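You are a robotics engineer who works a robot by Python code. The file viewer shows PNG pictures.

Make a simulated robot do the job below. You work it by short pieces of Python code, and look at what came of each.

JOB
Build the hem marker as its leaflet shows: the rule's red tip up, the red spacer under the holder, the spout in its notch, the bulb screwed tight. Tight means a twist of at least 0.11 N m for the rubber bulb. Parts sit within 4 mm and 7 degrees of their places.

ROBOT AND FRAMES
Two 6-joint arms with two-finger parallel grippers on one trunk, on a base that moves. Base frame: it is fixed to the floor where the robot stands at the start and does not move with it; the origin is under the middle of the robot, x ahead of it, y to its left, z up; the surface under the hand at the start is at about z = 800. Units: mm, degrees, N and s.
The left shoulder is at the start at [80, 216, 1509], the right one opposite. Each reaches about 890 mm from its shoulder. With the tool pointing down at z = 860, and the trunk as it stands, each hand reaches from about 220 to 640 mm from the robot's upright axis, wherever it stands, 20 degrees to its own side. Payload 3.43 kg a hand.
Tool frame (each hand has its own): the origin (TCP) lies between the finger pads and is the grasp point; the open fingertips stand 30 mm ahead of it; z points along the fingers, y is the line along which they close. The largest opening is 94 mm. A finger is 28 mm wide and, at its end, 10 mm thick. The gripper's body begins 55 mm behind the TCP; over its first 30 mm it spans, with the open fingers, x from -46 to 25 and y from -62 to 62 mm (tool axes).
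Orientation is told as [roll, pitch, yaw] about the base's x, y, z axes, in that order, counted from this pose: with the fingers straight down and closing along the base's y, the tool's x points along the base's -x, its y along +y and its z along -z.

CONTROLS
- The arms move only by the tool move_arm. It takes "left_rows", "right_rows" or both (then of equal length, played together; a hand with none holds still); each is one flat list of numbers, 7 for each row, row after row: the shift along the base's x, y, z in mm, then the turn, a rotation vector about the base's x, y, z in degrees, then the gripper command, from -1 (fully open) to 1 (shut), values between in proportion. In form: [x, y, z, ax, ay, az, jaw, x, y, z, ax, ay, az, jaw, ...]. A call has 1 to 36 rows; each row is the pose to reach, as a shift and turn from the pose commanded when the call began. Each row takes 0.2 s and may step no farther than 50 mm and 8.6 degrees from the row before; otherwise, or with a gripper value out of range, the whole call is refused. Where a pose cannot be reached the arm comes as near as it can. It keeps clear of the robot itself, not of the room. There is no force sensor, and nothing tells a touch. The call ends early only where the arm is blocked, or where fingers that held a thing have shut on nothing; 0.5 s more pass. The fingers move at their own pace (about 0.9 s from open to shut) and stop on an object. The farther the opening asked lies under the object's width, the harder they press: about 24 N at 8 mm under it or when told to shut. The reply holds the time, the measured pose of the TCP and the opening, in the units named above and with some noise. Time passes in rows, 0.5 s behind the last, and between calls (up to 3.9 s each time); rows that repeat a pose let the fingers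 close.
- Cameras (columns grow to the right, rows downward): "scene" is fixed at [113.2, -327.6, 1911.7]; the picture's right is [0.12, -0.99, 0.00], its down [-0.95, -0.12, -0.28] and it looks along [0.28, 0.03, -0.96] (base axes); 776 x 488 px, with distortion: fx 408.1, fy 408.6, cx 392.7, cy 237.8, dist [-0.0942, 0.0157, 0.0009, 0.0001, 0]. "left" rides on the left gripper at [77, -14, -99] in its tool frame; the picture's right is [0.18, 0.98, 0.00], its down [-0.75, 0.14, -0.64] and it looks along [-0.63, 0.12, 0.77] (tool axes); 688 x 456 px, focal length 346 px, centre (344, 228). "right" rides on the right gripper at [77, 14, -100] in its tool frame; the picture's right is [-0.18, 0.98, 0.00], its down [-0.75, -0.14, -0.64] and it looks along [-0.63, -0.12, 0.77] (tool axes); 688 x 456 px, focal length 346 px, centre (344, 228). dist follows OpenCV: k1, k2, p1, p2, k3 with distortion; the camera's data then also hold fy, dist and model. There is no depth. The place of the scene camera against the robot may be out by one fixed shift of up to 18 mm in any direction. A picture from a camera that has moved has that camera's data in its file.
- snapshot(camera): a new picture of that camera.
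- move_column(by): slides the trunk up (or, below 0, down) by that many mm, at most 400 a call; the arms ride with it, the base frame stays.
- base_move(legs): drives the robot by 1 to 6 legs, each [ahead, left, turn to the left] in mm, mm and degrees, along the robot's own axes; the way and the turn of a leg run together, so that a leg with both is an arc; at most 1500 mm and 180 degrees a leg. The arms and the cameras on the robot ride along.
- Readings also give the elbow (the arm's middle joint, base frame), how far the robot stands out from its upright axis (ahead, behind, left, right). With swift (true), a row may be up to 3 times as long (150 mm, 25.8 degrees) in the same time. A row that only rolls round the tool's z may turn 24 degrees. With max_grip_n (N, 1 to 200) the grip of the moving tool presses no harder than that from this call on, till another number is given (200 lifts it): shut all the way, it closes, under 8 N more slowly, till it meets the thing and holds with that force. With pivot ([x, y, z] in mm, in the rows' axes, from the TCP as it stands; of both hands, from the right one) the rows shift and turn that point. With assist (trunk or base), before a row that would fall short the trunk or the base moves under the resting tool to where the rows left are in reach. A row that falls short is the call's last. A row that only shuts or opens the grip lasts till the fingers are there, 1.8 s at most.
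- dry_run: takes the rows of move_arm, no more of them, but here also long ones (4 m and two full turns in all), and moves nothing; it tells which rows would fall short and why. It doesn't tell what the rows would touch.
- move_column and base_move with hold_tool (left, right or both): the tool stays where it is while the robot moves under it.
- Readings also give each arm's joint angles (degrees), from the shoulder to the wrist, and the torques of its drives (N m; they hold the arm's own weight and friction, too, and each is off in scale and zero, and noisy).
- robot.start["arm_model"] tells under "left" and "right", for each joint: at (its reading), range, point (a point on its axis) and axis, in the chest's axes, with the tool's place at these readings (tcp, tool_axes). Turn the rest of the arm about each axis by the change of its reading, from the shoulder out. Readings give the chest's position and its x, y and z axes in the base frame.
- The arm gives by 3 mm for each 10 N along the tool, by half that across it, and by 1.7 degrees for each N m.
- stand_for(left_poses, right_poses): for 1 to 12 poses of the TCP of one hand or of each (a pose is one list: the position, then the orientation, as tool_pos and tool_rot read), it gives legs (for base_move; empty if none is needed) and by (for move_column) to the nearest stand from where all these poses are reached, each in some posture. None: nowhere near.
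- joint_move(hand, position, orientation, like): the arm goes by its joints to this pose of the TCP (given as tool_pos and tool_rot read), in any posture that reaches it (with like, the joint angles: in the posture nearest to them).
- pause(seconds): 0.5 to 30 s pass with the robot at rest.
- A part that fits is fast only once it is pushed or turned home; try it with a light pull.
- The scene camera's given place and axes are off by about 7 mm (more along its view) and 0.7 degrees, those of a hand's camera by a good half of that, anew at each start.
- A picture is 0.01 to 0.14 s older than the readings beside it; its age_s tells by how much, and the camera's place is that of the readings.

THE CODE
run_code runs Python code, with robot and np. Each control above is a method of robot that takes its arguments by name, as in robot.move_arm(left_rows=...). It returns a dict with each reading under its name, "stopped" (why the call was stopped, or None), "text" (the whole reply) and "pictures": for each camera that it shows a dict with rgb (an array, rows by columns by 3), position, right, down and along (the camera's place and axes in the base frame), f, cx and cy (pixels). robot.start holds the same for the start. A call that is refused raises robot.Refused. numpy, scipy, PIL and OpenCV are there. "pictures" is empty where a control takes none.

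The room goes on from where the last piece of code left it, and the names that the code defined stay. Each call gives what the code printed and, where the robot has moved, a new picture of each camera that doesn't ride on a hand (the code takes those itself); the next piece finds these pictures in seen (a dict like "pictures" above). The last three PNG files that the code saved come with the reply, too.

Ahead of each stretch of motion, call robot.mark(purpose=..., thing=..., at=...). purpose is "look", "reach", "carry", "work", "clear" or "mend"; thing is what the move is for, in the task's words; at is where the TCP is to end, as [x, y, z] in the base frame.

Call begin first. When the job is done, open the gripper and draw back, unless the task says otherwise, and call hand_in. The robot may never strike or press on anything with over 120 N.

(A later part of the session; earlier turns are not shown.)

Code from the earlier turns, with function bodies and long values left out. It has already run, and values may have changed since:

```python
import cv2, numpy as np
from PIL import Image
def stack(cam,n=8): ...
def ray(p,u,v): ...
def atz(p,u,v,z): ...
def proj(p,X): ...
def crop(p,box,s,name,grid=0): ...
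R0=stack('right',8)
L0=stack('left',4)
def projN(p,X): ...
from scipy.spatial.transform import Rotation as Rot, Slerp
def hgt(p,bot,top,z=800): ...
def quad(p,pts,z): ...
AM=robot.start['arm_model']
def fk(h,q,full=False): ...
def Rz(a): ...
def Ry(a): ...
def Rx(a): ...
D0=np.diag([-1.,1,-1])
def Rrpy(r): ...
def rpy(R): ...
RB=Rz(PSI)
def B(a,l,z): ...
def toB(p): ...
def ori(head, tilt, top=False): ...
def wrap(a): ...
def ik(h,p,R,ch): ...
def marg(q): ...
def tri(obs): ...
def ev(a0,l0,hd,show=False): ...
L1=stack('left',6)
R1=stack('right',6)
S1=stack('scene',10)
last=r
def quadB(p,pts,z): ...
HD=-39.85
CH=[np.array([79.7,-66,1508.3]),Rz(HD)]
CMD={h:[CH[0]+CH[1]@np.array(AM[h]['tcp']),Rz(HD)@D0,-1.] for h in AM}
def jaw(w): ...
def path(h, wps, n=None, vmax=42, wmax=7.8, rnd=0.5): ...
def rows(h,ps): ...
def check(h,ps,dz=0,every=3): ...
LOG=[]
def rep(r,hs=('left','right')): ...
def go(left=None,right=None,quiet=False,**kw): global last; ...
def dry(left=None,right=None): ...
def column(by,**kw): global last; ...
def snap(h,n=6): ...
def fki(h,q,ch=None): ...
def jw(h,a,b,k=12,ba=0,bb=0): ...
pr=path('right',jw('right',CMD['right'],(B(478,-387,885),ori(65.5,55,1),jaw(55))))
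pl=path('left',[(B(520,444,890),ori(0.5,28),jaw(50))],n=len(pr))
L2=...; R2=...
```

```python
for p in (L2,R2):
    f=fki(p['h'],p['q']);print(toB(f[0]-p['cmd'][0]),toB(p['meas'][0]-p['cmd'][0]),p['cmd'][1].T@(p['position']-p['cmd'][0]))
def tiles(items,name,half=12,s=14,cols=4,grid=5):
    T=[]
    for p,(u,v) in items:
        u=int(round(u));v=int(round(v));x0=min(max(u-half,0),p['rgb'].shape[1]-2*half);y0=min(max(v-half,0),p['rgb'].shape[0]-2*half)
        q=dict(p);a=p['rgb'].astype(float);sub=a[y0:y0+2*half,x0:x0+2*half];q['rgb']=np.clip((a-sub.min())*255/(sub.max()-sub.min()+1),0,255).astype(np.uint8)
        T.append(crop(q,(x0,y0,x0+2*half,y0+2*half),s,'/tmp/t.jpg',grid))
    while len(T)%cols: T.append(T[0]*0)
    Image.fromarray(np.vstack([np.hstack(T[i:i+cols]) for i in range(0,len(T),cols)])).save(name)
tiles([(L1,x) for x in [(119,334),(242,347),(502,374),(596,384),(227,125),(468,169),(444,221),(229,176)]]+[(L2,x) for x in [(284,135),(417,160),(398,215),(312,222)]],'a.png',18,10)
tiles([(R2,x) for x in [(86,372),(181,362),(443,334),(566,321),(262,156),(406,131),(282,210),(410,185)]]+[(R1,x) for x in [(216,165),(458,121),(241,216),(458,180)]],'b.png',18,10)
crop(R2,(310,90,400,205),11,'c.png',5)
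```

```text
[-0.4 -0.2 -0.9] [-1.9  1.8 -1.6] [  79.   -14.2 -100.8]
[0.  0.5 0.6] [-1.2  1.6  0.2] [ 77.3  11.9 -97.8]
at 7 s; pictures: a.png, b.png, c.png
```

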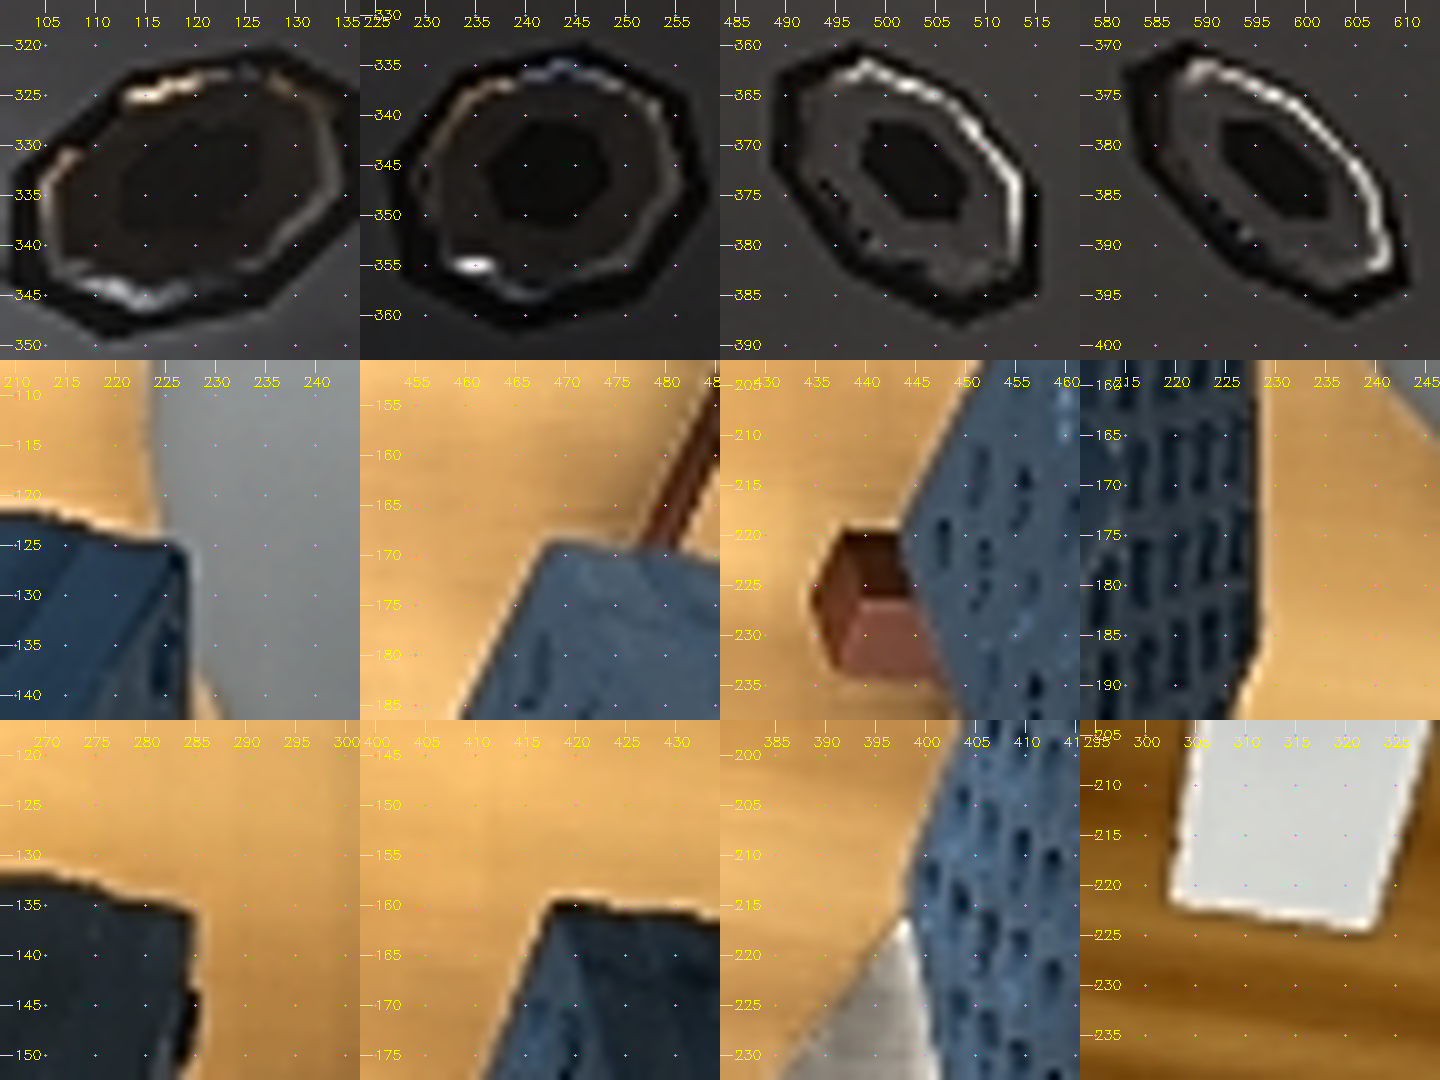

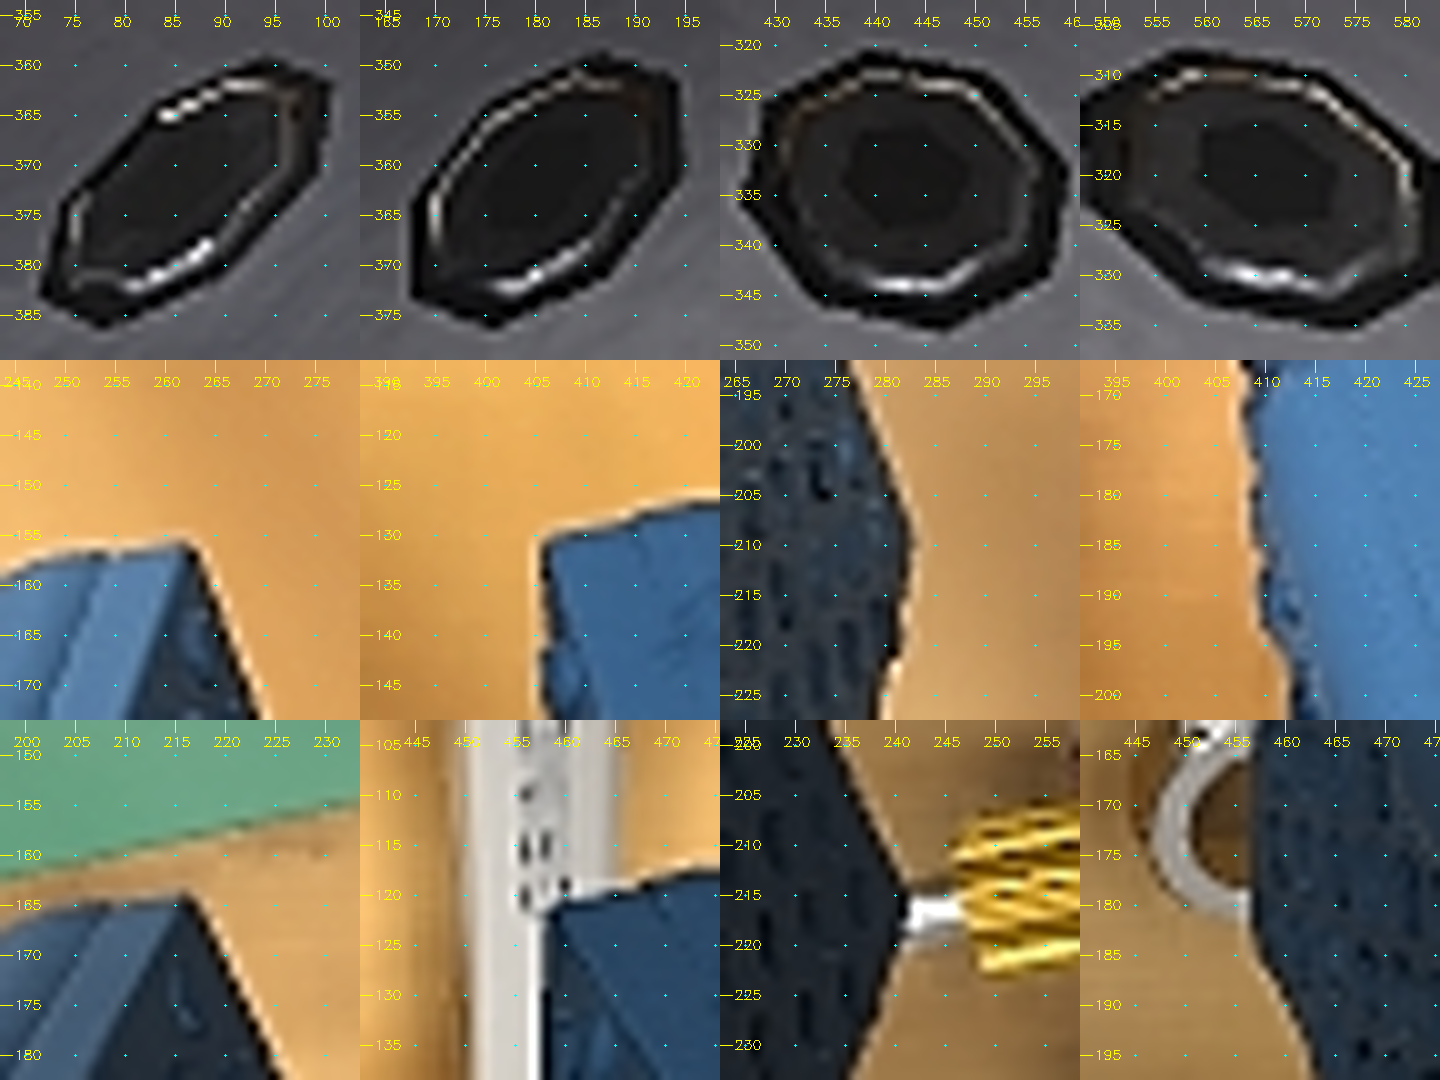

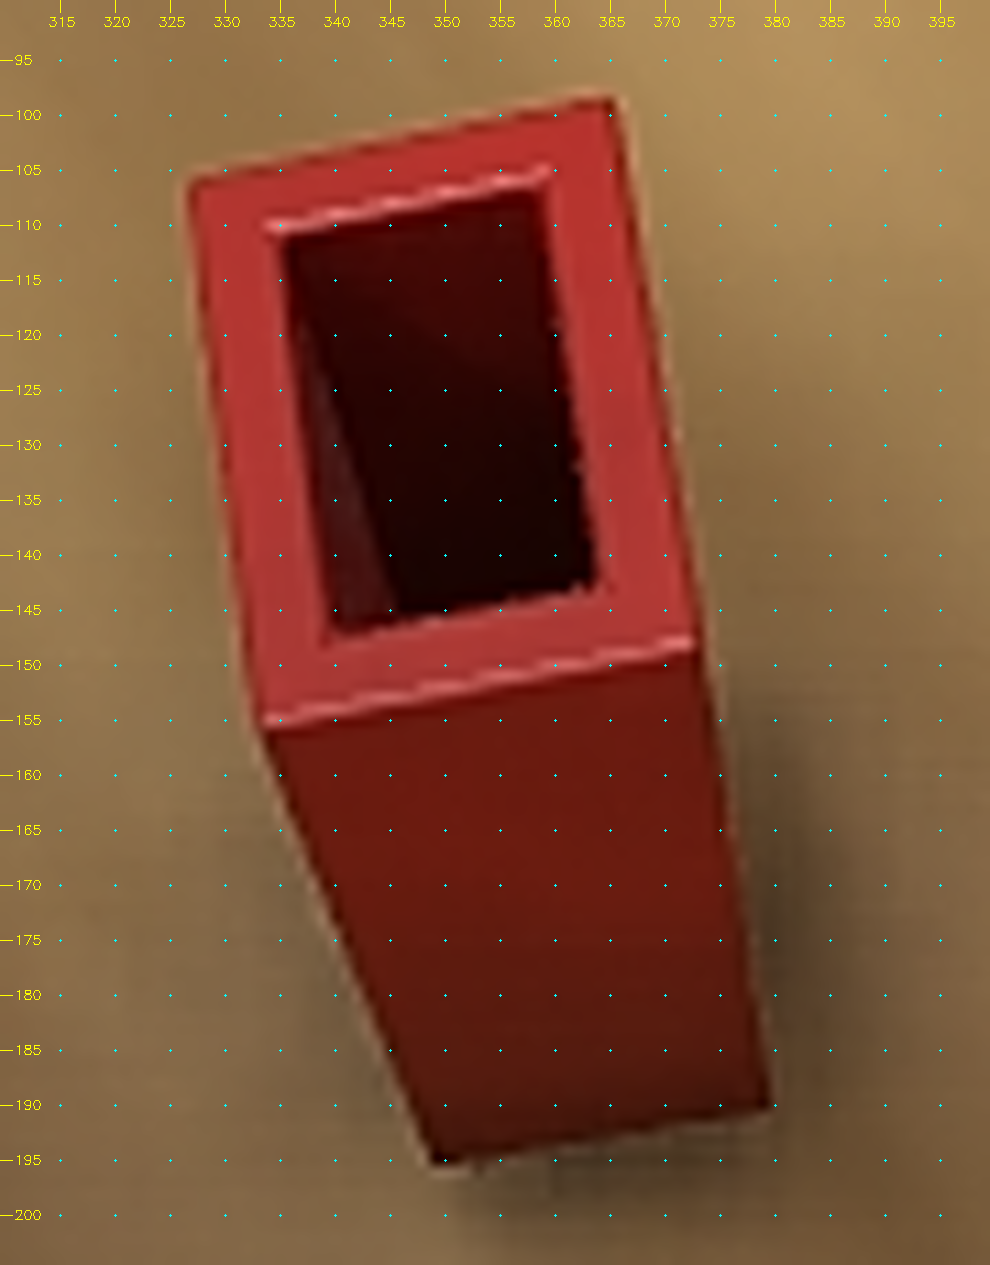

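```python
def orth(M):
    U,_,V=np.linalg.svd(M);return U@V
NOM={}
for h,ps in (('left',[(L0,D0),(L1,Rz(HD)@D0),(L2,L2['cmd'][1])]),('right',[(R0,D0),(R1,Rz(HD)@D0),(R2,R2['cmd'][1])])):
    NOM[h]=(np.array([77.2,-14 if h=='left' else 14,-99.5]),orth(sum(R.T@np.array([p['right'],p['down'],p['along']]).T for p,R in ps)))
c0=np.array([79.7,-66,1508.3])
L1.update(h='left',cmd=(c0+Rz(HD)@np.array(AM['left']['tcp']),Rz(HD)@D0));R1.update(h='right',cmd=(c0+Rz(HD)@np.array(AM['right']['tcp']),Rz(HD)@D0))
R0.update(h='right',cmd=(np.array([412.5,-503.8,1060.8]),D0))
PR={};V={};OBS=[];PIC={}
def par(**k):
    for n,(v,s) in k.items(): PR[n]=(v,s);V[n]=v
def pic(n,p,sp=0.4,sr=0.05):
    PIC[n]=p;par(**{f'{n}_{i}':(0,sp if i<3 else sr) for i in range(6)})
for h in NOM: par(**{f'{h}_{i}':(0,2.5 if i<3 else .3) for i in range(6)})
def rv(v): return cv2.Rodrigues(np.radians(np.array(v,float)))[0]
def rz(a):
    c,s=np.cos(np.radians(a)),np.sin(np.radians(a));return np.array([[c,-s,0],[s,c,0],[0,0,1]])
def toolB(n,V):
    p,R=PIC[n]['cmd'];return RB.T@p+[V[f'{n}_{i}'] for i in range(3)],rv([V[f'{n}_{i}'] for i in (3,4,5)])@RB.T@R
def mount(h,V): return NOM[h][0]+[V[f'{h}_{i}'] for i in range(3)],rv([V[f'{h}_{i}'] for i in (3,4,5)])@NOM[h][1]
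def camB(n,V):
    if n in NOM: return mount(n,V)
    t,R=toolB(n,V);c,M=mount(PIC[n]['h'],V);return t+R@c,R@M
def pj(cam,X):
    c=cam[1].T@(X-cam[0]);return np.array([343.5+346.1*c[0]/c[2],227.5+346.1*c[1]/c[2]])
def ob(n,f,uv,s=0.4): OBS.append((n,f,None,np.array(uv,float),s))
def obl(n,f,g,uvs,s=0.3):
    for uv in uvs: OBS.append((n,f,g,np.array(uv,float),s))
def resid(V):
    cams={};o=[]
    for n,f,g,uv,s in OBS:
        if n not in cams: cams[n]=camB(n,V)
        a=pj(cams[n],f(V))
        if g is None: o.append((a-uv)/s)
        else:
            d=pj(cams[n],g(V))-a;e=uv-a;o.append(np.array([(d[0]*e[1]-d[1]*e[0])/np.hypot(*d)/s]))
    return o
SD={}
def solve(show=(),free=None):
    ks=[k for k in PR if free is None or any(k.startswith(f) for f in free)];m=np.array([PR[k][0] for k in ks],float);sg=np.array([PR[k][1] for k in ks])
    def F(x):
        W=dict(V);W.update(zip(ks,x));return np.concatenate(resid(W)+[(x-m)/sg])
    x=np.array([V[k] for k in ks],float)
    for it in range(4):
        f=F(x);J=np.array([(F(x+1e-4*e)-f)/1e-4 for e in np.eye(len(x))]).T
        w=1/np.sqrt(np.maximum(1,np.abs(f)/2));dx=np.linalg.lstsq(J*w[:,None],-f*w,rcond=None)[0];x+=dx
        if np.abs(dx).max()<0.05: break
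    V.update(zip(ks,x));SD.update(zip(ks,np.sqrt(np.diag(np.linalg.inv(J.T@J)))))
    rs=resid(V);print('rms',np.sqrt(np.mean(np.concatenate(rs)**2)).round(2))
    for o,e in zip(OBS,rs):
        if np.abs(e).max()>3: print(' outlier',o[0],o[3],e*o[4])
    for pre in show: print(' '.join('%s=%.2f(%.2f)'%(k,V[k],SD.get(k,0)) for k in PR if k.startswith(pre)))
par(g_sx=(20,20),g_sz=(-65,20),g_s1=(45,20),g_s2=(25,20),g_tx=(14,1),g_tz=(30,1),g_pad=(0,.5),zt=(800,5))
for h,pts in (('left',[(119.5,333.3),(242.6,345.7),(502.9,372.7),(596.9,382.4)]),('right',[(86,371.6),(181,361.4),(443.3,333.3),(566.3,319.8)])):
    for (sg,k),uv in zip([(-1,'g_s1'),(-1,'g_s2'),(1,'g_s2'),(1,'g_s1')],pts): ob(h,lambda V,sg=sg,k=k:np.array([V['g_sx'],sg*V[k],V['g_sz']]),uv)
def tip(sx,sy,w): return lambda V:np.array([sx*V['g_tx'],sy*(w/2+V['g_pad']),V['g_tz']])
for a in [(1,-1,94,(227.5,125)),(1,1,94,(467.7,168.5)),(-1,1,94,(443.3,220.5)),(-1,-1,94,(228.7,185.5)),(1,-1,50.6,(285,135.6)),(1,1,50.6,(417.3,159.5)),(-1,1,50.6,(398,213.5))]: ob('left',tip(*a[:3]),a[3],.7 if a[0]>0 else 1.5)
for a in [(1,-1,94,(216.6,163.8)),(1,1,94,(457.7,121)),(-1,-1,94,(241.5,216.5)),(-1,1,94,(456.5,182)),(1,-1,55,(262.5,155.6)),(1,1,55,(405.4,130.2)),(-1,-1,55,(283,209))]: ob('right',tip(*a[:3]),a[3],.7 if a[0]>0 else 1.5)
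pic('R0',R0,1.5,.15);pic('R1',R1);pic('R2',R2);pic('L1',L1);pic('L2',L2)
def pt(o,e):
    c=compile(e,'','eval')
    return lambda V:np.array([V[o+'_a'],V[o+'_l'],0])+rz(V[o+'_y'])@np.array(eval(c,{},V),float)
# spacer: x along its long side
par(sp_a=(500,20),sp_l=(-340,20),sp_y=(65,5),sp_h=(55,5),sp_X=(14,2),sp_Y=(10,2),sp_x=(10,2),sp_w=(6,2))
for e,uv in [('sp_X,sp_Y,zt+sp_h',(326.4,105.5)),('sp_X,-sp_Y,zt+sp_h',(365.7,98)),('-sp_X,-sp_Y,zt+sp_h',(373.4,148.4)),('-sp_X,sp_Y,zt+sp_h',(332.7,155.7)),('-sp_X,sp_Y,zt',(348.7,195.7)),('-sp_X,-sp_Y,zt',(379.8,190.2)),
  ('sp_x,sp_w,zt+sp_h',(334.8,110.8)),('sp_x,-sp_w,zt+sp_h',(359,106.1)),('-sp_x,-sp_w,zt+sp_h',(364.2,142.8)),('-sp_x,sp_w,zt+sp_h',(339.4,147.4))]: ob('R2',pt('sp',e),uv)
for e,uv in [('-sp_X,-sp_Y,zt',(518.8,4.5)),('-sp_X,-sp_Y,zt+sp_h',(547.6,14.5)),('sp_X,-sp_Y,zt+sp_h',(579.5,23.6)),('-sp_x,-sp_w,zt+sp_h',(555,10.2)),('sp_x,-sp_w,zt+sp_h',(578,16.5))]: ob('R1',pt('sp',e),uv)
# holder: x toward cup
par(ho_a=(725,20),ho_l=(-311,20),ho_y=(83,5),ho_h=(44,5),ho_X=(15,2),ho_Y=(11,2),ho_x=(10,2),ho_w=(6,2),ho_d=(56,3),ho_c=(22,2),ho_k=(26,3))
for e,uv in [('-ho_X,ho_Y,zt+ho_h',(91.3,26.8)),('ho_X,ho_Y,zt+ho_h',(129.8,49.7)),('ho_X,-ho_Y,zt+ho_h',(123.2,71.8)),('-ho_X,-ho_Y,zt+ho_h',(86,50.3)),('-ho_X,ho_Y,zt',(119.5,17.2)),('ho_X,ho_Y,zt',(152.3,38.8)),
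 ('-ho_x,ho_w,zt+ho_h',(96,35.8)),('ho_x,ho_w,zt+ho_h',(122,51.3)),('ho_x,-ho_w,zt+ho_h',(118.3,63.6)),('-ho_x,-ho_w,zt+ho_h',(93.3,48.7)),
 ('ho_d-ho_c,ho_c,zt+ho_k',(165,46.8)),('ho_d+ho_c,ho_c,zt+ho_k',(212.8,77.3)),('ho_d+ho_c,-ho_c,zt+ho_k',(195.3,115)),('ho_d-ho_c,-ho_c,zt+ho_k',(150.3,88)),('ho_d-ho_c,ho_c,zt',(176,40.2)),('ho_d+ho_c,ho_c,zt',(219.5,70))]: ob('R0',pt('ho',e),uv)
for e,uv in [('ho_d-ho_c,ho_c,zt',(575.7,178.5)),('ho_d+ho_c,ho_c,zt',(613.5,176.3)),('ho_d+ho_c,ho_c,zt+ho_k',(626.7,187.8)),('ho_d-ho_c,ho_c,zt+ho_k',(587.3,189.8)),('ho_d+ho_c,-ho_c,zt+ho_k',(610.7,217.6))]: ob('R1',pt('ho',e),uv)
# rule lying: origin at plain end
par(ru_a=(690,20),ru_l=(444,20),ru_y=(.5,3),ru_z=(24,1.5),ru_L=(290,10),ru_w=(9,1),ru_t=(5,.3),re_x=(-60,20),re_y=(25,5),re_h=(14,2))
for e,uv in [('-ru_L,-ru_w,zt+ru_z',(567.8,1.7)),('-ru_L,ru_w,zt+ru_z',(590,6.2)),('0,ru_w,zt+ru_z',(452.2,271.6)),('0,-ru_w,zt+ru_z',(438.2,270.3)),('re_x,-re_y,zt',(437.8,219.3)),('re_x,-re_y,zt+re_h',(440,226.5))]: ob('L1',pt('ru',e),uv)
for e,uv in [('0,ru_w,zt+ru_z',(322.8,224.7)),('0,-ru_w,zt+ru_z',(302.2,222))]: ob('L2',pt('ru',e),uv)
ob('L2',pt('ru','re_x,-re_y,zt'),(289,157.5),1)
# socket: x along its long side
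par(so_a=(537,20),so_l=(253,20),so_y=(90.5,3),so_z=(60,10),so_b=(10,3),so_X=(17,2),so_Y=(13,2),so_x=(10,2),so_w=(6,2))
for e,uv in [('-so_x,so_w,zt+so_z',(289.4,146)),('so_x,so_w,zt+so_z',(313.2,149.2)),('so_x,-so_w,zt+so_z',(312,161.5)),('-so_x,-so_w,zt+so_z',(288.7,158.2)),('-so_X,so_Y,zt+so_z',(281.4,137)),('so_X,so_Y,zt+so_z',(322.8,142.4)),('so_X,-so_Y,zt+so_z',(319.3,169.3)),('-so_X,so_Y,zt+so_b',(288.7,113.2)),('so_X,so_Y,zt+so_b',(325.6,118.8))]: ob('L1',pt('so',e),uv)
from scipy.ndimage import map_coordinates,gaussian_filter1d
def edge(p,a,b,w=3,n=None):
    a=np.array(a,float);b=np.array(b,float);L=np.linalg.norm(b-a);d=(b-a)/L;nn=np.array([-d[1],d[0]]);n=n or max(int(L),4)
    ts=np.linspace(0,1,n);ss=np.arange(-w-1,w+1.01,.1);G_=a+ts[:,None,None]*(b-a)+ss[None,:,None]*nn
    I=np.stack([map_coordinates(p['rgb'][...,c].astype(float),[G_[...,1],G_[...,0]],order=1,mode='nearest') for c in range(3)],-1)
    g=np.linalg.norm(gaussian_filter1d(I,6,axis=1,order=1),axis=-1)[:,10:-10];o=ss[10:-10][g.argmax(1)]
    k=np.abs(o-np.median(o))<max(2.5,w)
    for th in (1.5,.8,.5):
        c=np.polyfit(ts[k],o[k],1);k2=np.abs(np.polyval(c,ts)-o)<th
        if k2.sum()>=3:k=k2
    c=np.polyfit(ts[k],o[k],1)
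    return [a+nn*c[1],b+nn*(c[0]+c[1])],k.mean()
for sgn,a,b in [('-',(332,3),(303,218)),('',(386,3),(324,220))]:
    e,k=edge(L2,a,b);print(e,k);obl('L2',pt('ru',f'0,{sgn}ru_w,zt+ru_z'),pt('ru',f'-200,{sgn}ru_w,zt+ru_z'),e)
solve(['left','right','g_','zt','sp_','ho_','ru_','re_','so_','R0'])
```

```text
[array([331.9,   3. ]), array([303., 218.])] 0.9768518518518519
[array([386.6,   3.2]), array([324.1, 220. ])] 0.9733333333333334
rms 0.46
left_0=-2.88(0.48) left_1=-1.64(0.25) left_2=6.90(0.72) left_3=0.14(0.06) left_4=0.13(0.13) left_5=-0.43(0.11)
right_0=-4.75(0.47) right_1=1.39(0.24) right_2=5.68(0.71) right_3=-0.12(0.06) right_4=0.15(0.11) right_5=0.19(0.09)
g_sx=24.02(0.48) g_sz=-63.38(0.68) g_s1=39.56(0.38) g_s2=21.70(0.21) g_tx=13.66(0.17) g_tz=30.41(0.62) g_pad=0.77(0.20)
zt=801.39(1.01)
sp_a=504.96(0.39) sp_l=-340.29(0.57) sp_y=65.89(0.25) sp_h=53.81(0.48) sp_X=13.43(0.13) sp_Y=9.51(0.09) sp_x=9.74(0.11) sp_w=5.80(0.09)
ho_a=721.92(0.97) ho_l=-305.75(0.93) ho_y=82.05(0.23) ho_h=43.76(0.45) ho_X=14.37(0.13) ho_Y=10.41(0.16) ho_x=9.75(0.14) ho_w=5.78(0.18) ho_d=53.83(0.30) ho_c=21.51(0.13) ho_k=24.69(0.41)
ru_a=680.21(1.44) ru_l=439.83(0.58) ru_y=1.01(0.13) ru_z=23.66(0.81) ru_L=276.66(1.04) ru_w=8.74(0.08) ru_t=5.00(0.30)
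re_x=-57.85(0.98) re_y=23.90(0.49) re_h=13.06(0.81)
so_a=535.27(1.61) so_l=254.71(0.49) so_y=91.16(0.43) so_z=57.63(2.52) so_b=9.97(2.89) so_X=16.37(0.23) so_Y=12.29(0.26) so_x=9.55(0.19) so_w=5.56(0.19)
R0_0=-0.14(0.98) R0_1=-0.55(1.06) R0_2=0.64(1.29) R0_3=-0.11(0.13) R0_4=0.06(0.13) R0_5=0.02(0.14)
at 7 s; pictures: none, as the robot has not moved
```

```python
def U(a): return np.array([np.cos(np.radians(a)),np.sin(np.radians(a)),0])
gl=B(535,437.3,838.5);gr=RB@(np.array([505,-340.3,843])-10*U(65.9))
robot.mark(purpose='reach',thing='rule and red spacer',at=gl.round().tolist())
pl=path('left',[(gl,ori(1.0,28),jaw(40))],n=4);pr=path('right',[(gr,ori(65.9,55,1),jaw(42))],n=4)
if dry(pl,pr):
    go(pl,pr)
    L3=snap('left');R3=snap('right');pic('L3',L3);pic('R3',R3)
def overlay(n,polys,box=(0,0,688,456),s=2,name='o.png',grid=50):
    a=crop(PIC[n],box,s,name,grid);cam=camB(n,V)
    for P_ in polys:
        q=np.array([(pj(cam,x(V) if callable(x) else x)-box[:2]+.5)*s-.5 for x in P_])
        cv2.polylines(a,[np.int32(q*16)],True,(0,255,0),1,cv2.LINE_AA,4)
    Image.fromarray(a).save(name)
def rect(o,x,y,z,f=pt,cx='0'): return [f(o,f'{cx}+{a}*({x}),{b}*({y}),{z}') for a,b in ((1,1),(1,-1),(-1,-1),(-1,1))]
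overlay('L3',[rect('ru','80','ru_w','zt+ru_z',cx='-80')],name='l.png')
overlay('R3',[rect('sp','sp_X','sp_Y','zt+sp_h'),rect('sp','sp_X','sp_Y','zt'),rect('sp','sp_x','sp_w','zt+sp_h')],(230,80,480,330),5,'r.png',10)
```

```text
every row is in reach
left cmd [535.  437.3 838.5] err [ 1.1 -0.1  1.7] [0.2 0.1 0.1] w 38.9 q [42.5, -2.0, 0.0, 87.0, 19.6, -64.2, -45.7] tq [0.43, 8.98, 0.46, 5.89, 0.51, 0.16, -0.01]
right cmd [ 500.9 -349.4  843. ] err [-1.7  0.7 -2.2] [0.  0.1 0.3] w 40.9 q [47.4, 8.7, 0.0, 62.6, 48.8, -98.0, 60.5] tq [-0.47, 9.53, 0.28, 5.17, 0.9, -0.31, -0.07]
t 8.9 stopped None trunk [-780.0, 60.0]
at 9 s; pictures: scene, l.png, r.png
```

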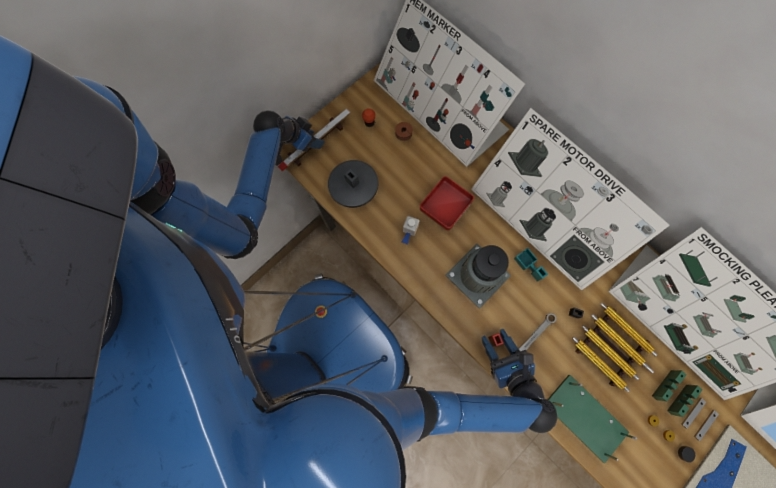

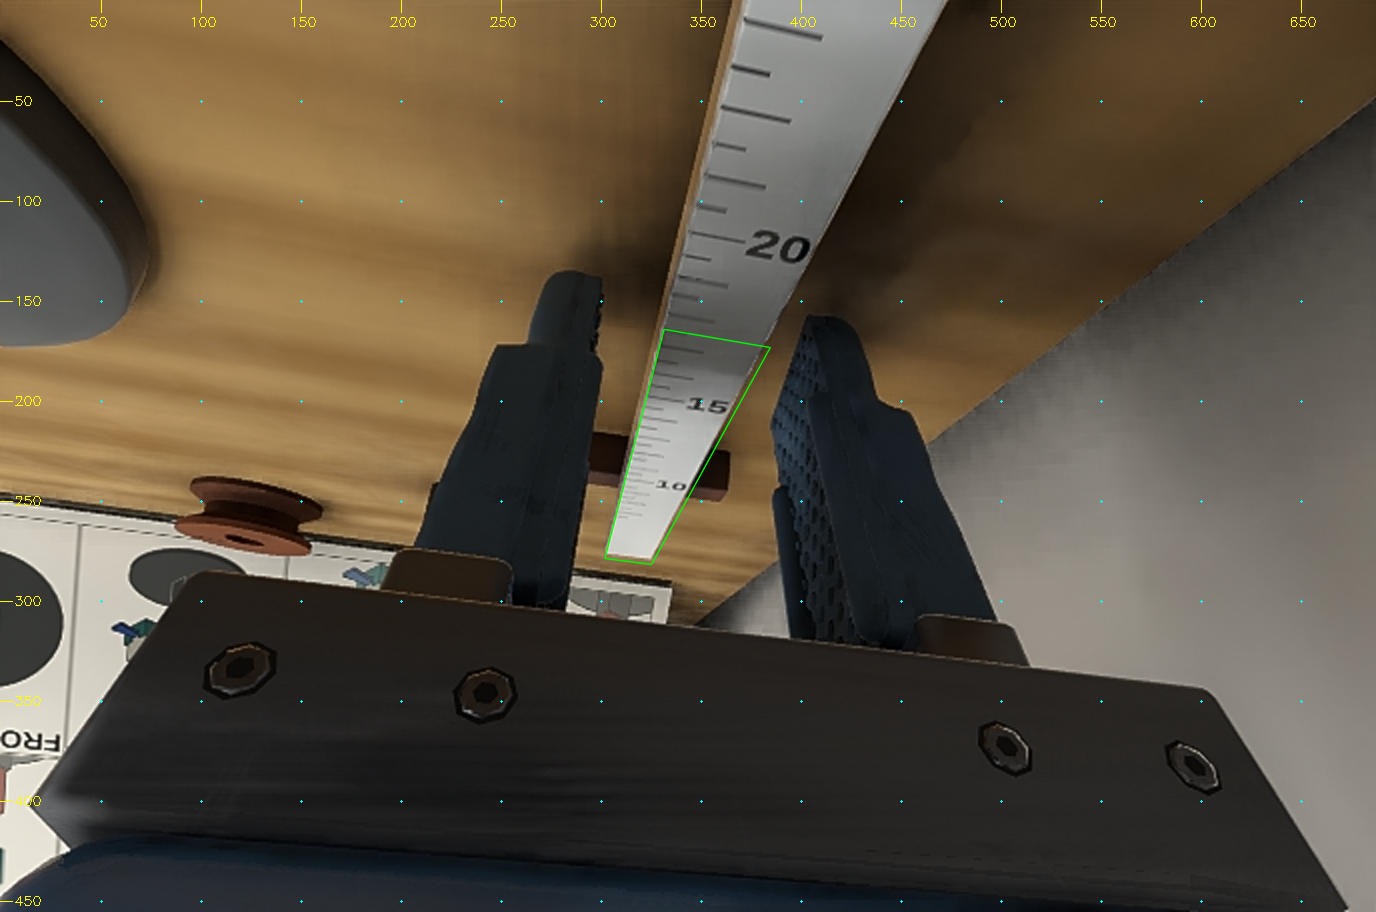

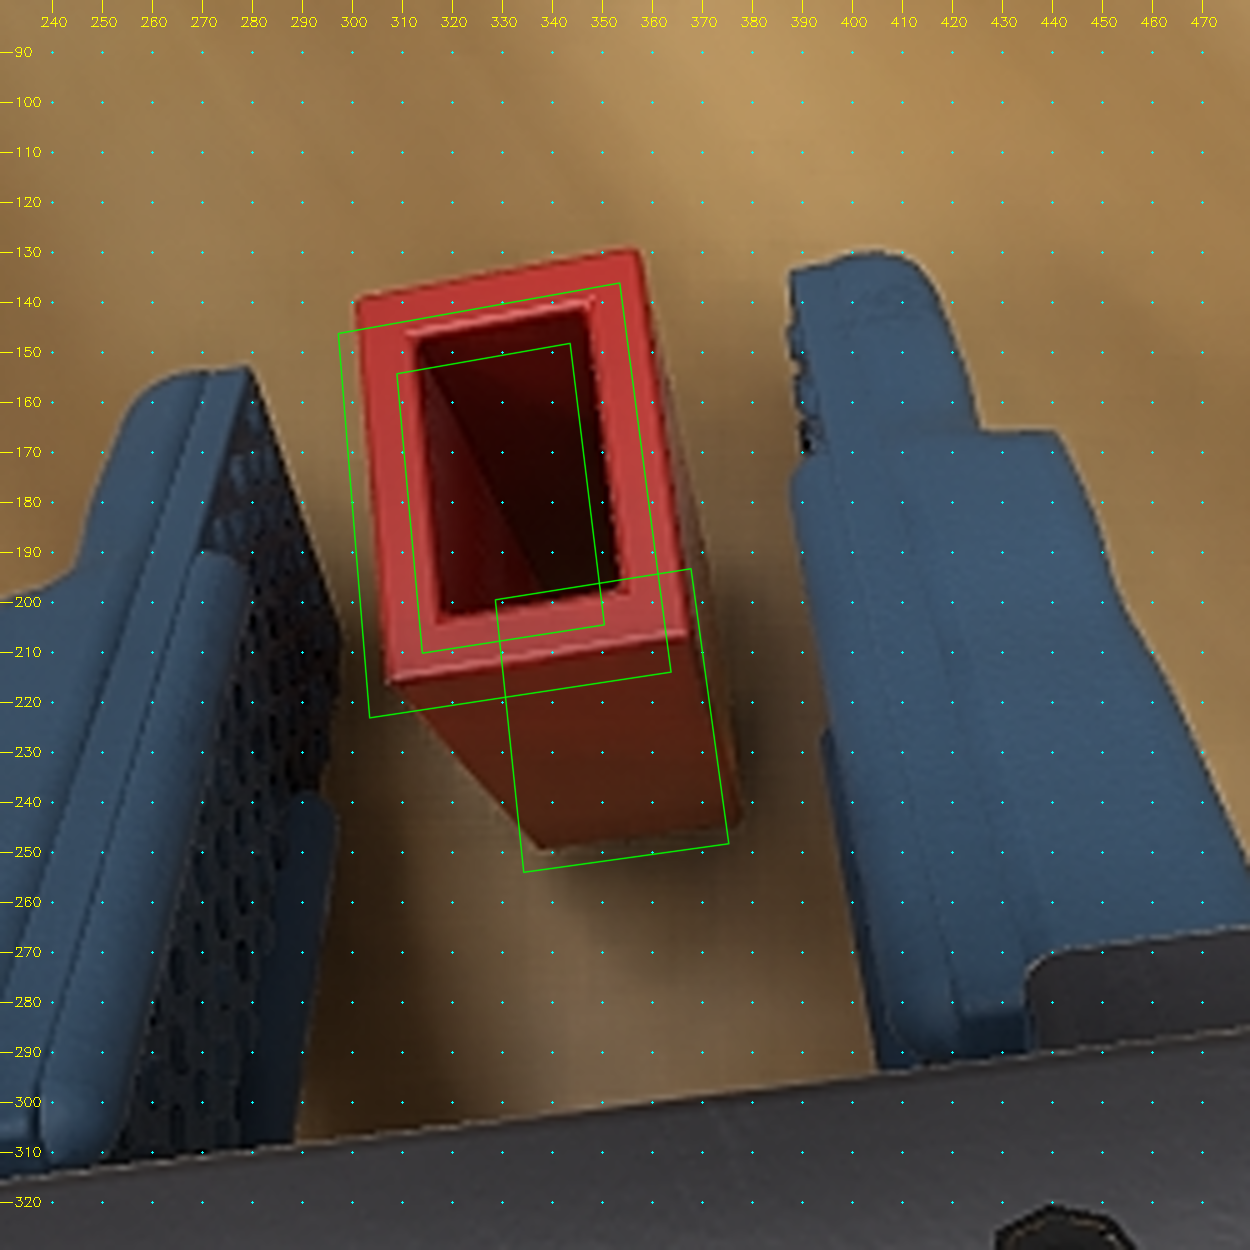

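```python
def dev(p):
    ch=(np.array([CH[0][0],CH[0][1],1508.3-p['trunk']]),CH[1]);f=fki(p['h'],p['q'],ch)
    print('fk',toB(f[0]-p['cmd'][0]),toB(np.degrees(Rot.from_matrix(f[1]@p['cmd'][1].T).as_rotvec())),'meas',toB(p['meas'][0]-p['cmd'][0]),'cam',toB(p['position']-p['cmd'][0]-p['cmd'][1]@NOM[p['h']][0]))
for p in (L2,L3,R2,R3): dev(p)
def zp(box,s): return lambda x,y:(box[0]+x/s-.5,box[1]+y/s-.5)
z=zp((230,80),5)
for e,uv in [('sp_X,sp_Y,zt+sp_h',z(354,296)),('sp_X,-sp_Y,zt+sp_h',z(639,246)),('-sp_X,-sp_Y,zt+sp_h',z(689,636)),('-sp_X,sp_Y,zt+sp_h',z(386,684)),('-sp_X,sp_Y,zt',z(538,851)),('-sp_X,-sp_Y,zt',z(741,822)),
  ('sp_x,sp_w,zt+sp_h',z(415,338)),('sp_x,-sp_w,zt+sp_h',z(588,308)),('-sp_x,-sp_w,zt+sp_h',z(622,591)),('-sp_x,sp_w,zt+sp_h',z(437,622))]: ob('R3',pt('sp',e),uv)
for sgn,a,b in [('-',(371,3),(303,275)),('',(471,3),(326,276))]:
    e,k=edge(L3,a,b,2);print(e,k);obl('L3',pt('ru',f'0,{sgn}ru_w,zt+ru_z'),pt('ru',f'-200,{sgn}ru_w,zt+ru_z'),e)
e,k=edge(L3,(305,277.5),(322,279.5),2);obl('L3',pt('ru','0,-ru_w,zt+ru_z'),pt('ru','0,ru_w,zt+ru_z'),e)
for n in ['L1','L2','L3','R1','R2','R3']: pic(n,PIC[n],0.8,0.1)
solve(['left','right','g_','zt','sp_','ru_','so_','R','L'])
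```

```text
fk [-0.4 -0.2 -0.9] [0.  0.  0.1] meas [-1.9  1.8 -1.6] cam [-2.2 -0.2  0.3]
fk [1.3 1.2 1. ] [ 0.2 -0.   0.1] meas [ 1.1 -0.1  1.7] cam [-0.2 -0.3  1.8]
fk [0.  0.5 0.6] [-0.  0. -0.] meas [-1.2  1.6  0.2] cam [-1.3  2.2 -0.9]
fk [-1.4 -0.2 -1.5] [0.  0.  0.2] meas [-1.7  0.7 -2.2] cam [-1.7 -0.1 -2.4]
[array([370.3,   2.8]), array([302.8, 274.9])] 0.5642857142857143
[array([471.5,   3.3]), array([326.5, 276.3])] 0.941747572815534
rms 0.47
left_0=-2.59(0.49) left_1=-1.68(0.26) left_2=5.39(0.85) left_3=0.14(0.07) left_4=0.07(0.12) left_5=-0.43(0.11)
right_0=-4.49(0.48) right_1=1.39(0.23) right_2=4.12(0.85) right_3=-0.14(0.06) right_4=0.13(0.11) right_5=0.18(0.08)
g_sx=24.13(0.49) g_sz=-64.85(0.80) g_s1=39.67(0.39) g_s2=21.76(0.22) g_tx=13.67(0.17) g_tz=29.23(0.71) g_pad=0.88(0.22)
zt=801.61(1.10)
sp_a=505.40(0.51) sp_l=-340.30(0.67) sp_y=65.74(0.17) sp_h=54.39(0.47) sp_X=13.53(0.11) sp_Y=9.55(0.08) sp_x=9.85(0.09) sp_w=5.84(0.07)
ru_a=681.90(1.86) ru_l=440.10(0.70) ru_y=1.04(0.14) ru_z=23.33(0.81) ru_L=278.28(1.29) ru_w=8.79(0.08) ru_t=5.00(0.30)
so_a=535.82(1.82) so_l=253.95(0.69) so_y=91.17(0.44) so_z=57.76(2.52) so_b=9.98(2.89) so_X=16.44(0.23) so_Y=12.36(0.27) so_x=9.59(0.19) so_w=5.58(0.19)
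R0_0=0.52(1.04) R0_1=-0.05(1.10) R0_2=0.74(1.31) R0_3=-0.10(0.13) R0_4=0.04(0.13) R0_5=0.04(0.14) R1_0=0.78(0.63) R1_1=-0.88(0.67) R1_2=-0.34(0.72) R1_3=-0.06(0.09) R1_4=0.00(0.09) R1_5=-0.05(0.09) R2_0=0.31(0.52) R2_1=0.99(0.55) R2_2=0.95(0.62) R2_3=0.01(0.09) R2_4=0.01(0.09) R2_5=-0.02(0.10) R3_0=-1.24(0.50) R3_1=-0.10(0.53) R3_2=-0.89(0.56) R3_3=0.02(0.09) R3_4=0.03(0.09) R3_5=0.02(0.10)
L1_0=0.04(0.76) L1_1=-0.67(0.65) L1_2=-0.17(0.72) L1_3=-0.06(0.09) L1_4=0.03(0.09) L1_5=-0.06(0.08) L2_0=-0.06(0.74) L2_1=0.31(0.53) L2_2=-0.63(0.57) L2_3=0.01(0.10) L2_4=-0.02(0.09) L2_5=0.07(0.07) L3_0=0.04(0.77) L3_1=0.37(0.52) L3_2=0.83(0.57) L3_3=0.00(0.10) L3_4=-0.04(0.08) L3_5=-0.02(0.07)
at 9 s; pictures: none, as the robot has not moved
```

```python
def usefk(p):
    ch=(np.array([CH[0][0],CH[0][1],1508.3-p['trunk']]),CH[1]);p['aim']=p.get('aim',p['cmd']);p['cmd']=fki(p['h'],p['q'],ch);return p
for n in ['L2','L3','R2','R3']: pic(n,usefk(PIC[n]),0.45,0.07)
def shot(n,h,k=6):
    p=usefk(snap(h,k));pic(n,p,0.45,0.07);return p
def rep(r,hs=('left','right')):
    for h in hs:
        ch=(np.array([CH[0][0],CH[0][1],1508.3-r['trunk travel left (down, up)'][1]]),CH[1]);f=fki(h,np.array(r[h+'_joint angles']),ch)
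        print(h,'cmd',toB(CMD[h][0]),'fkerr',toB(f[0]-CMD[h][0]),toB(np.degrees(Rot.from_matrix(f[1]@CMD[h][1].T).as_rotvec())),'merr',toB(np.array(r[h+'_tool_pos'])-CMD[h][0]),'w',r[h+'_gripper_width'],'q',r[h+'_joint angles'],'tq',r[h+'_joint torques'])
    print('t',r['t'],'stopped',r['stopped'],'trunk',r['trunk travel left (down, up)'])
go([[CMD['left'][0],CMD['left'][1],1.]],[[CMD['right'][0],CMD['right'][1],1.]])
L4=shot('L4','left');R4=shot('R4','right')
solve(['left','right','g_','zt','sp_','ru_','so_'])
overlay('L4',[rect('ru','80','ru_w','zt+ru_z',cx='-80')],name='l.png')
overlay('R4',[rect('sp','sp_X','sp_Y','zt+sp_h'),rect('sp','sp_X','sp_Y','zt'),rect('sp','sp_x','sp_w','zt+sp_h')],(230,80,480,330),4,'r.png',10)
```

```text
left cmd [535.  437.3 838.5] fkerr [1.  0.9 0.3] [0.1 0.1 0.1] merr [ 1.  -0.3  1.3] w 17.7 q [42.5, -2.0, 0.0, 86.9, 19.6, -64.2, -45.7] tq [0.19, 9.62, 0.31, 5.84, 0.51, 0.28, -0.01]
right cmd [ 500.9 -349.4  843. ] fkerr [-1.9  0.3 -1.6] [0.  0.  0.2] merr [-3.3  1.3 -2.2] w 23.3 q [47.4, 8.6, 0.0, 62.7, 48.8, -98.0, 60.5] tq [0.01, 8.35, 0.38, 4.73, 0.76, -0.5, 0.01]
t 9.5 stopped None trunk [-780.0, 60.0]
rms 0.47
left_0=-2.48(0.48) left_1=-1.74(0.25) left_2=5.66(0.81) left_3=0.13(0.07) left_4=0.06(0.12) left_5=-0.45(0.11)
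right_0=-4.36(0.47) right_1=1.40(0.22) right_2=4.38(0.81) right_3=-0.15(0.06) right_4=0.12(0.11) right_5=0.16(0.08)
g_sx=24.16(0.48) g_sz=-64.55(0.77) g_s1=39.74(0.38) g_s2=21.80(0.21) g_tx=13.70(0.17) g_tz=29.60(0.67) g_pad=0.92(0.21)
zt=801.45(0.97)
sp_a=505.12(0.37) sp_l=-340.35(0.60) sp_y=65.84(0.16) sp_h=54.34(0.44) sp_X=13.48(0.11) sp_Y=9.53(0.07) sp_x=9.82(0.08) sp_w=5.82(0.06)
ru_a=680.96(1.74) ru_l=440.46(0.51) ru_y=1.13(0.13) ru_z=23.68(0.78) ru_L=277.82(1.18) ru_w=8.74(0.07) ru_t=5.00(0.30)
so_a=535.49(1.79) so_l=254.30(0.62) so_y=91.22(0.44) so_z=57.73(2.52) so_b=9.98(2.89) so_X=16.43(0.23) so_Y=12.35(0.27) so_x=9.59(0.19) so_w=5.58(0.19)
at 10 s; pictures: scene, l.png, r.png
```

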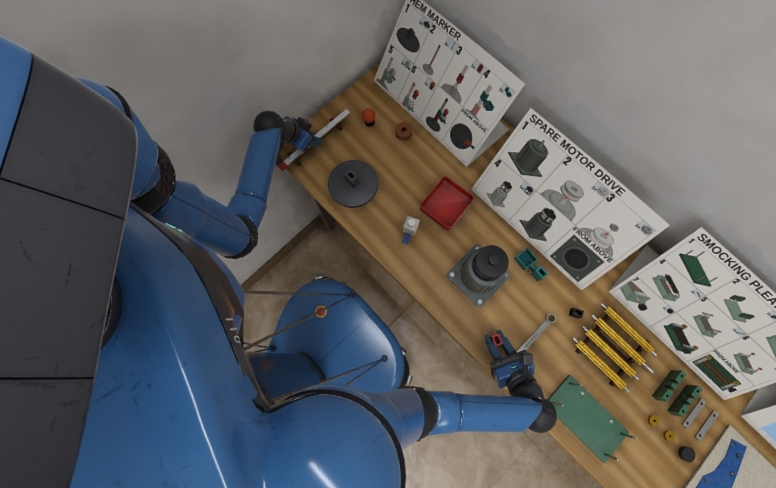

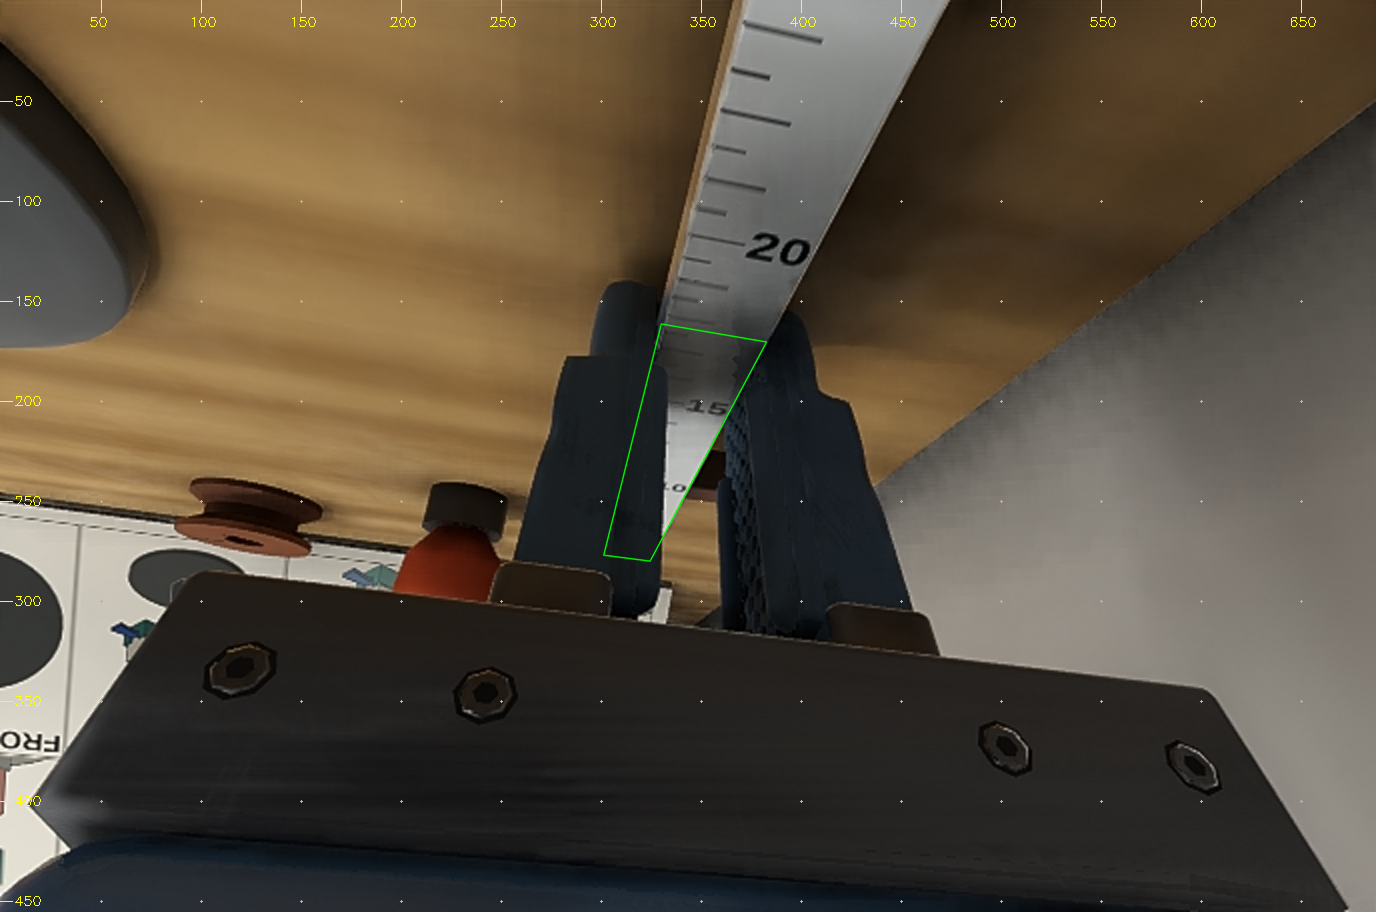

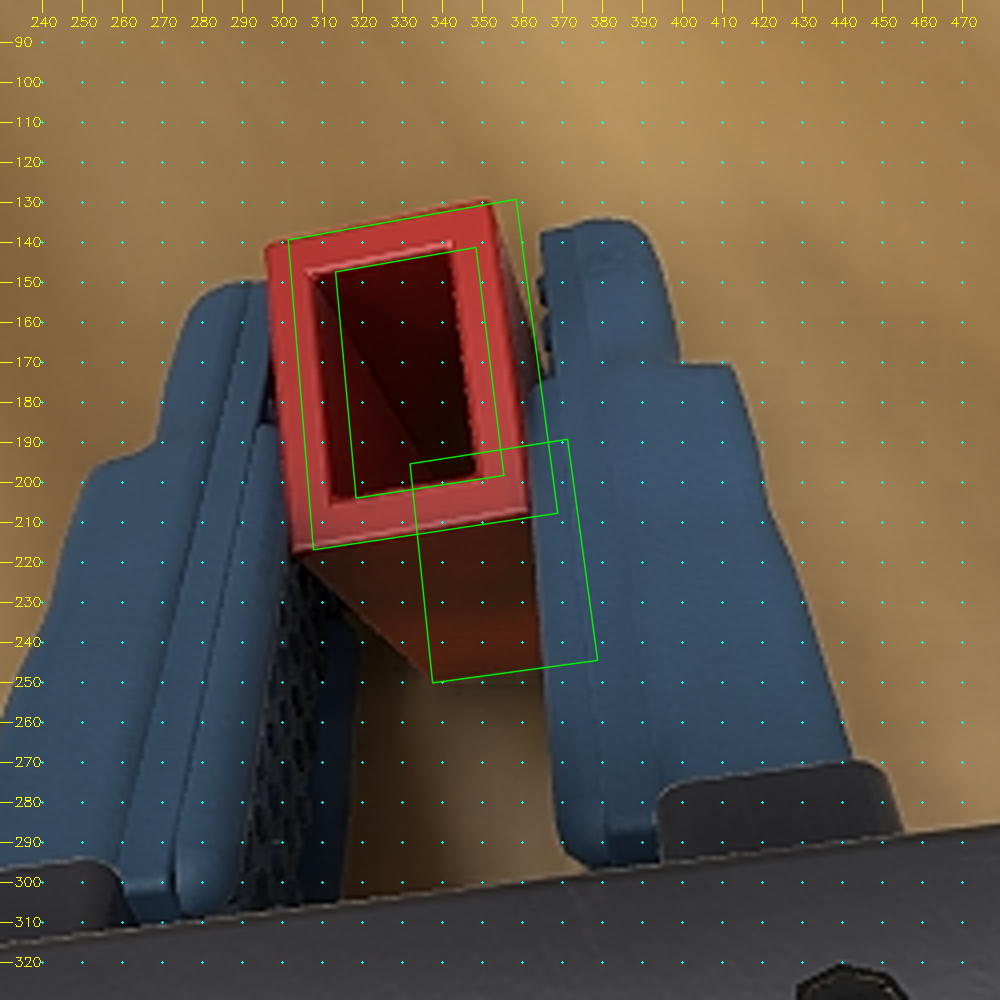

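```python
L4=shot('L4','left');R4=shot('R4','right')
overlay('L4',[rect('ru','80','ru_w','zt+ru_z',cx='-80')],(180,0,500,330),4,name='l.png',grid=10)
overlay('R4',[rect('sp','sp_X','sp_Y','zt+sp_h'),rect('sp','sp_X','sp_Y','zt')],(260,110,420,320),6,'r.png',10)
crop(R2,(180,140,330,330),6,'a.png',10)
```

```text
at 10 s; pictures: l.png, r.png, a.png
```

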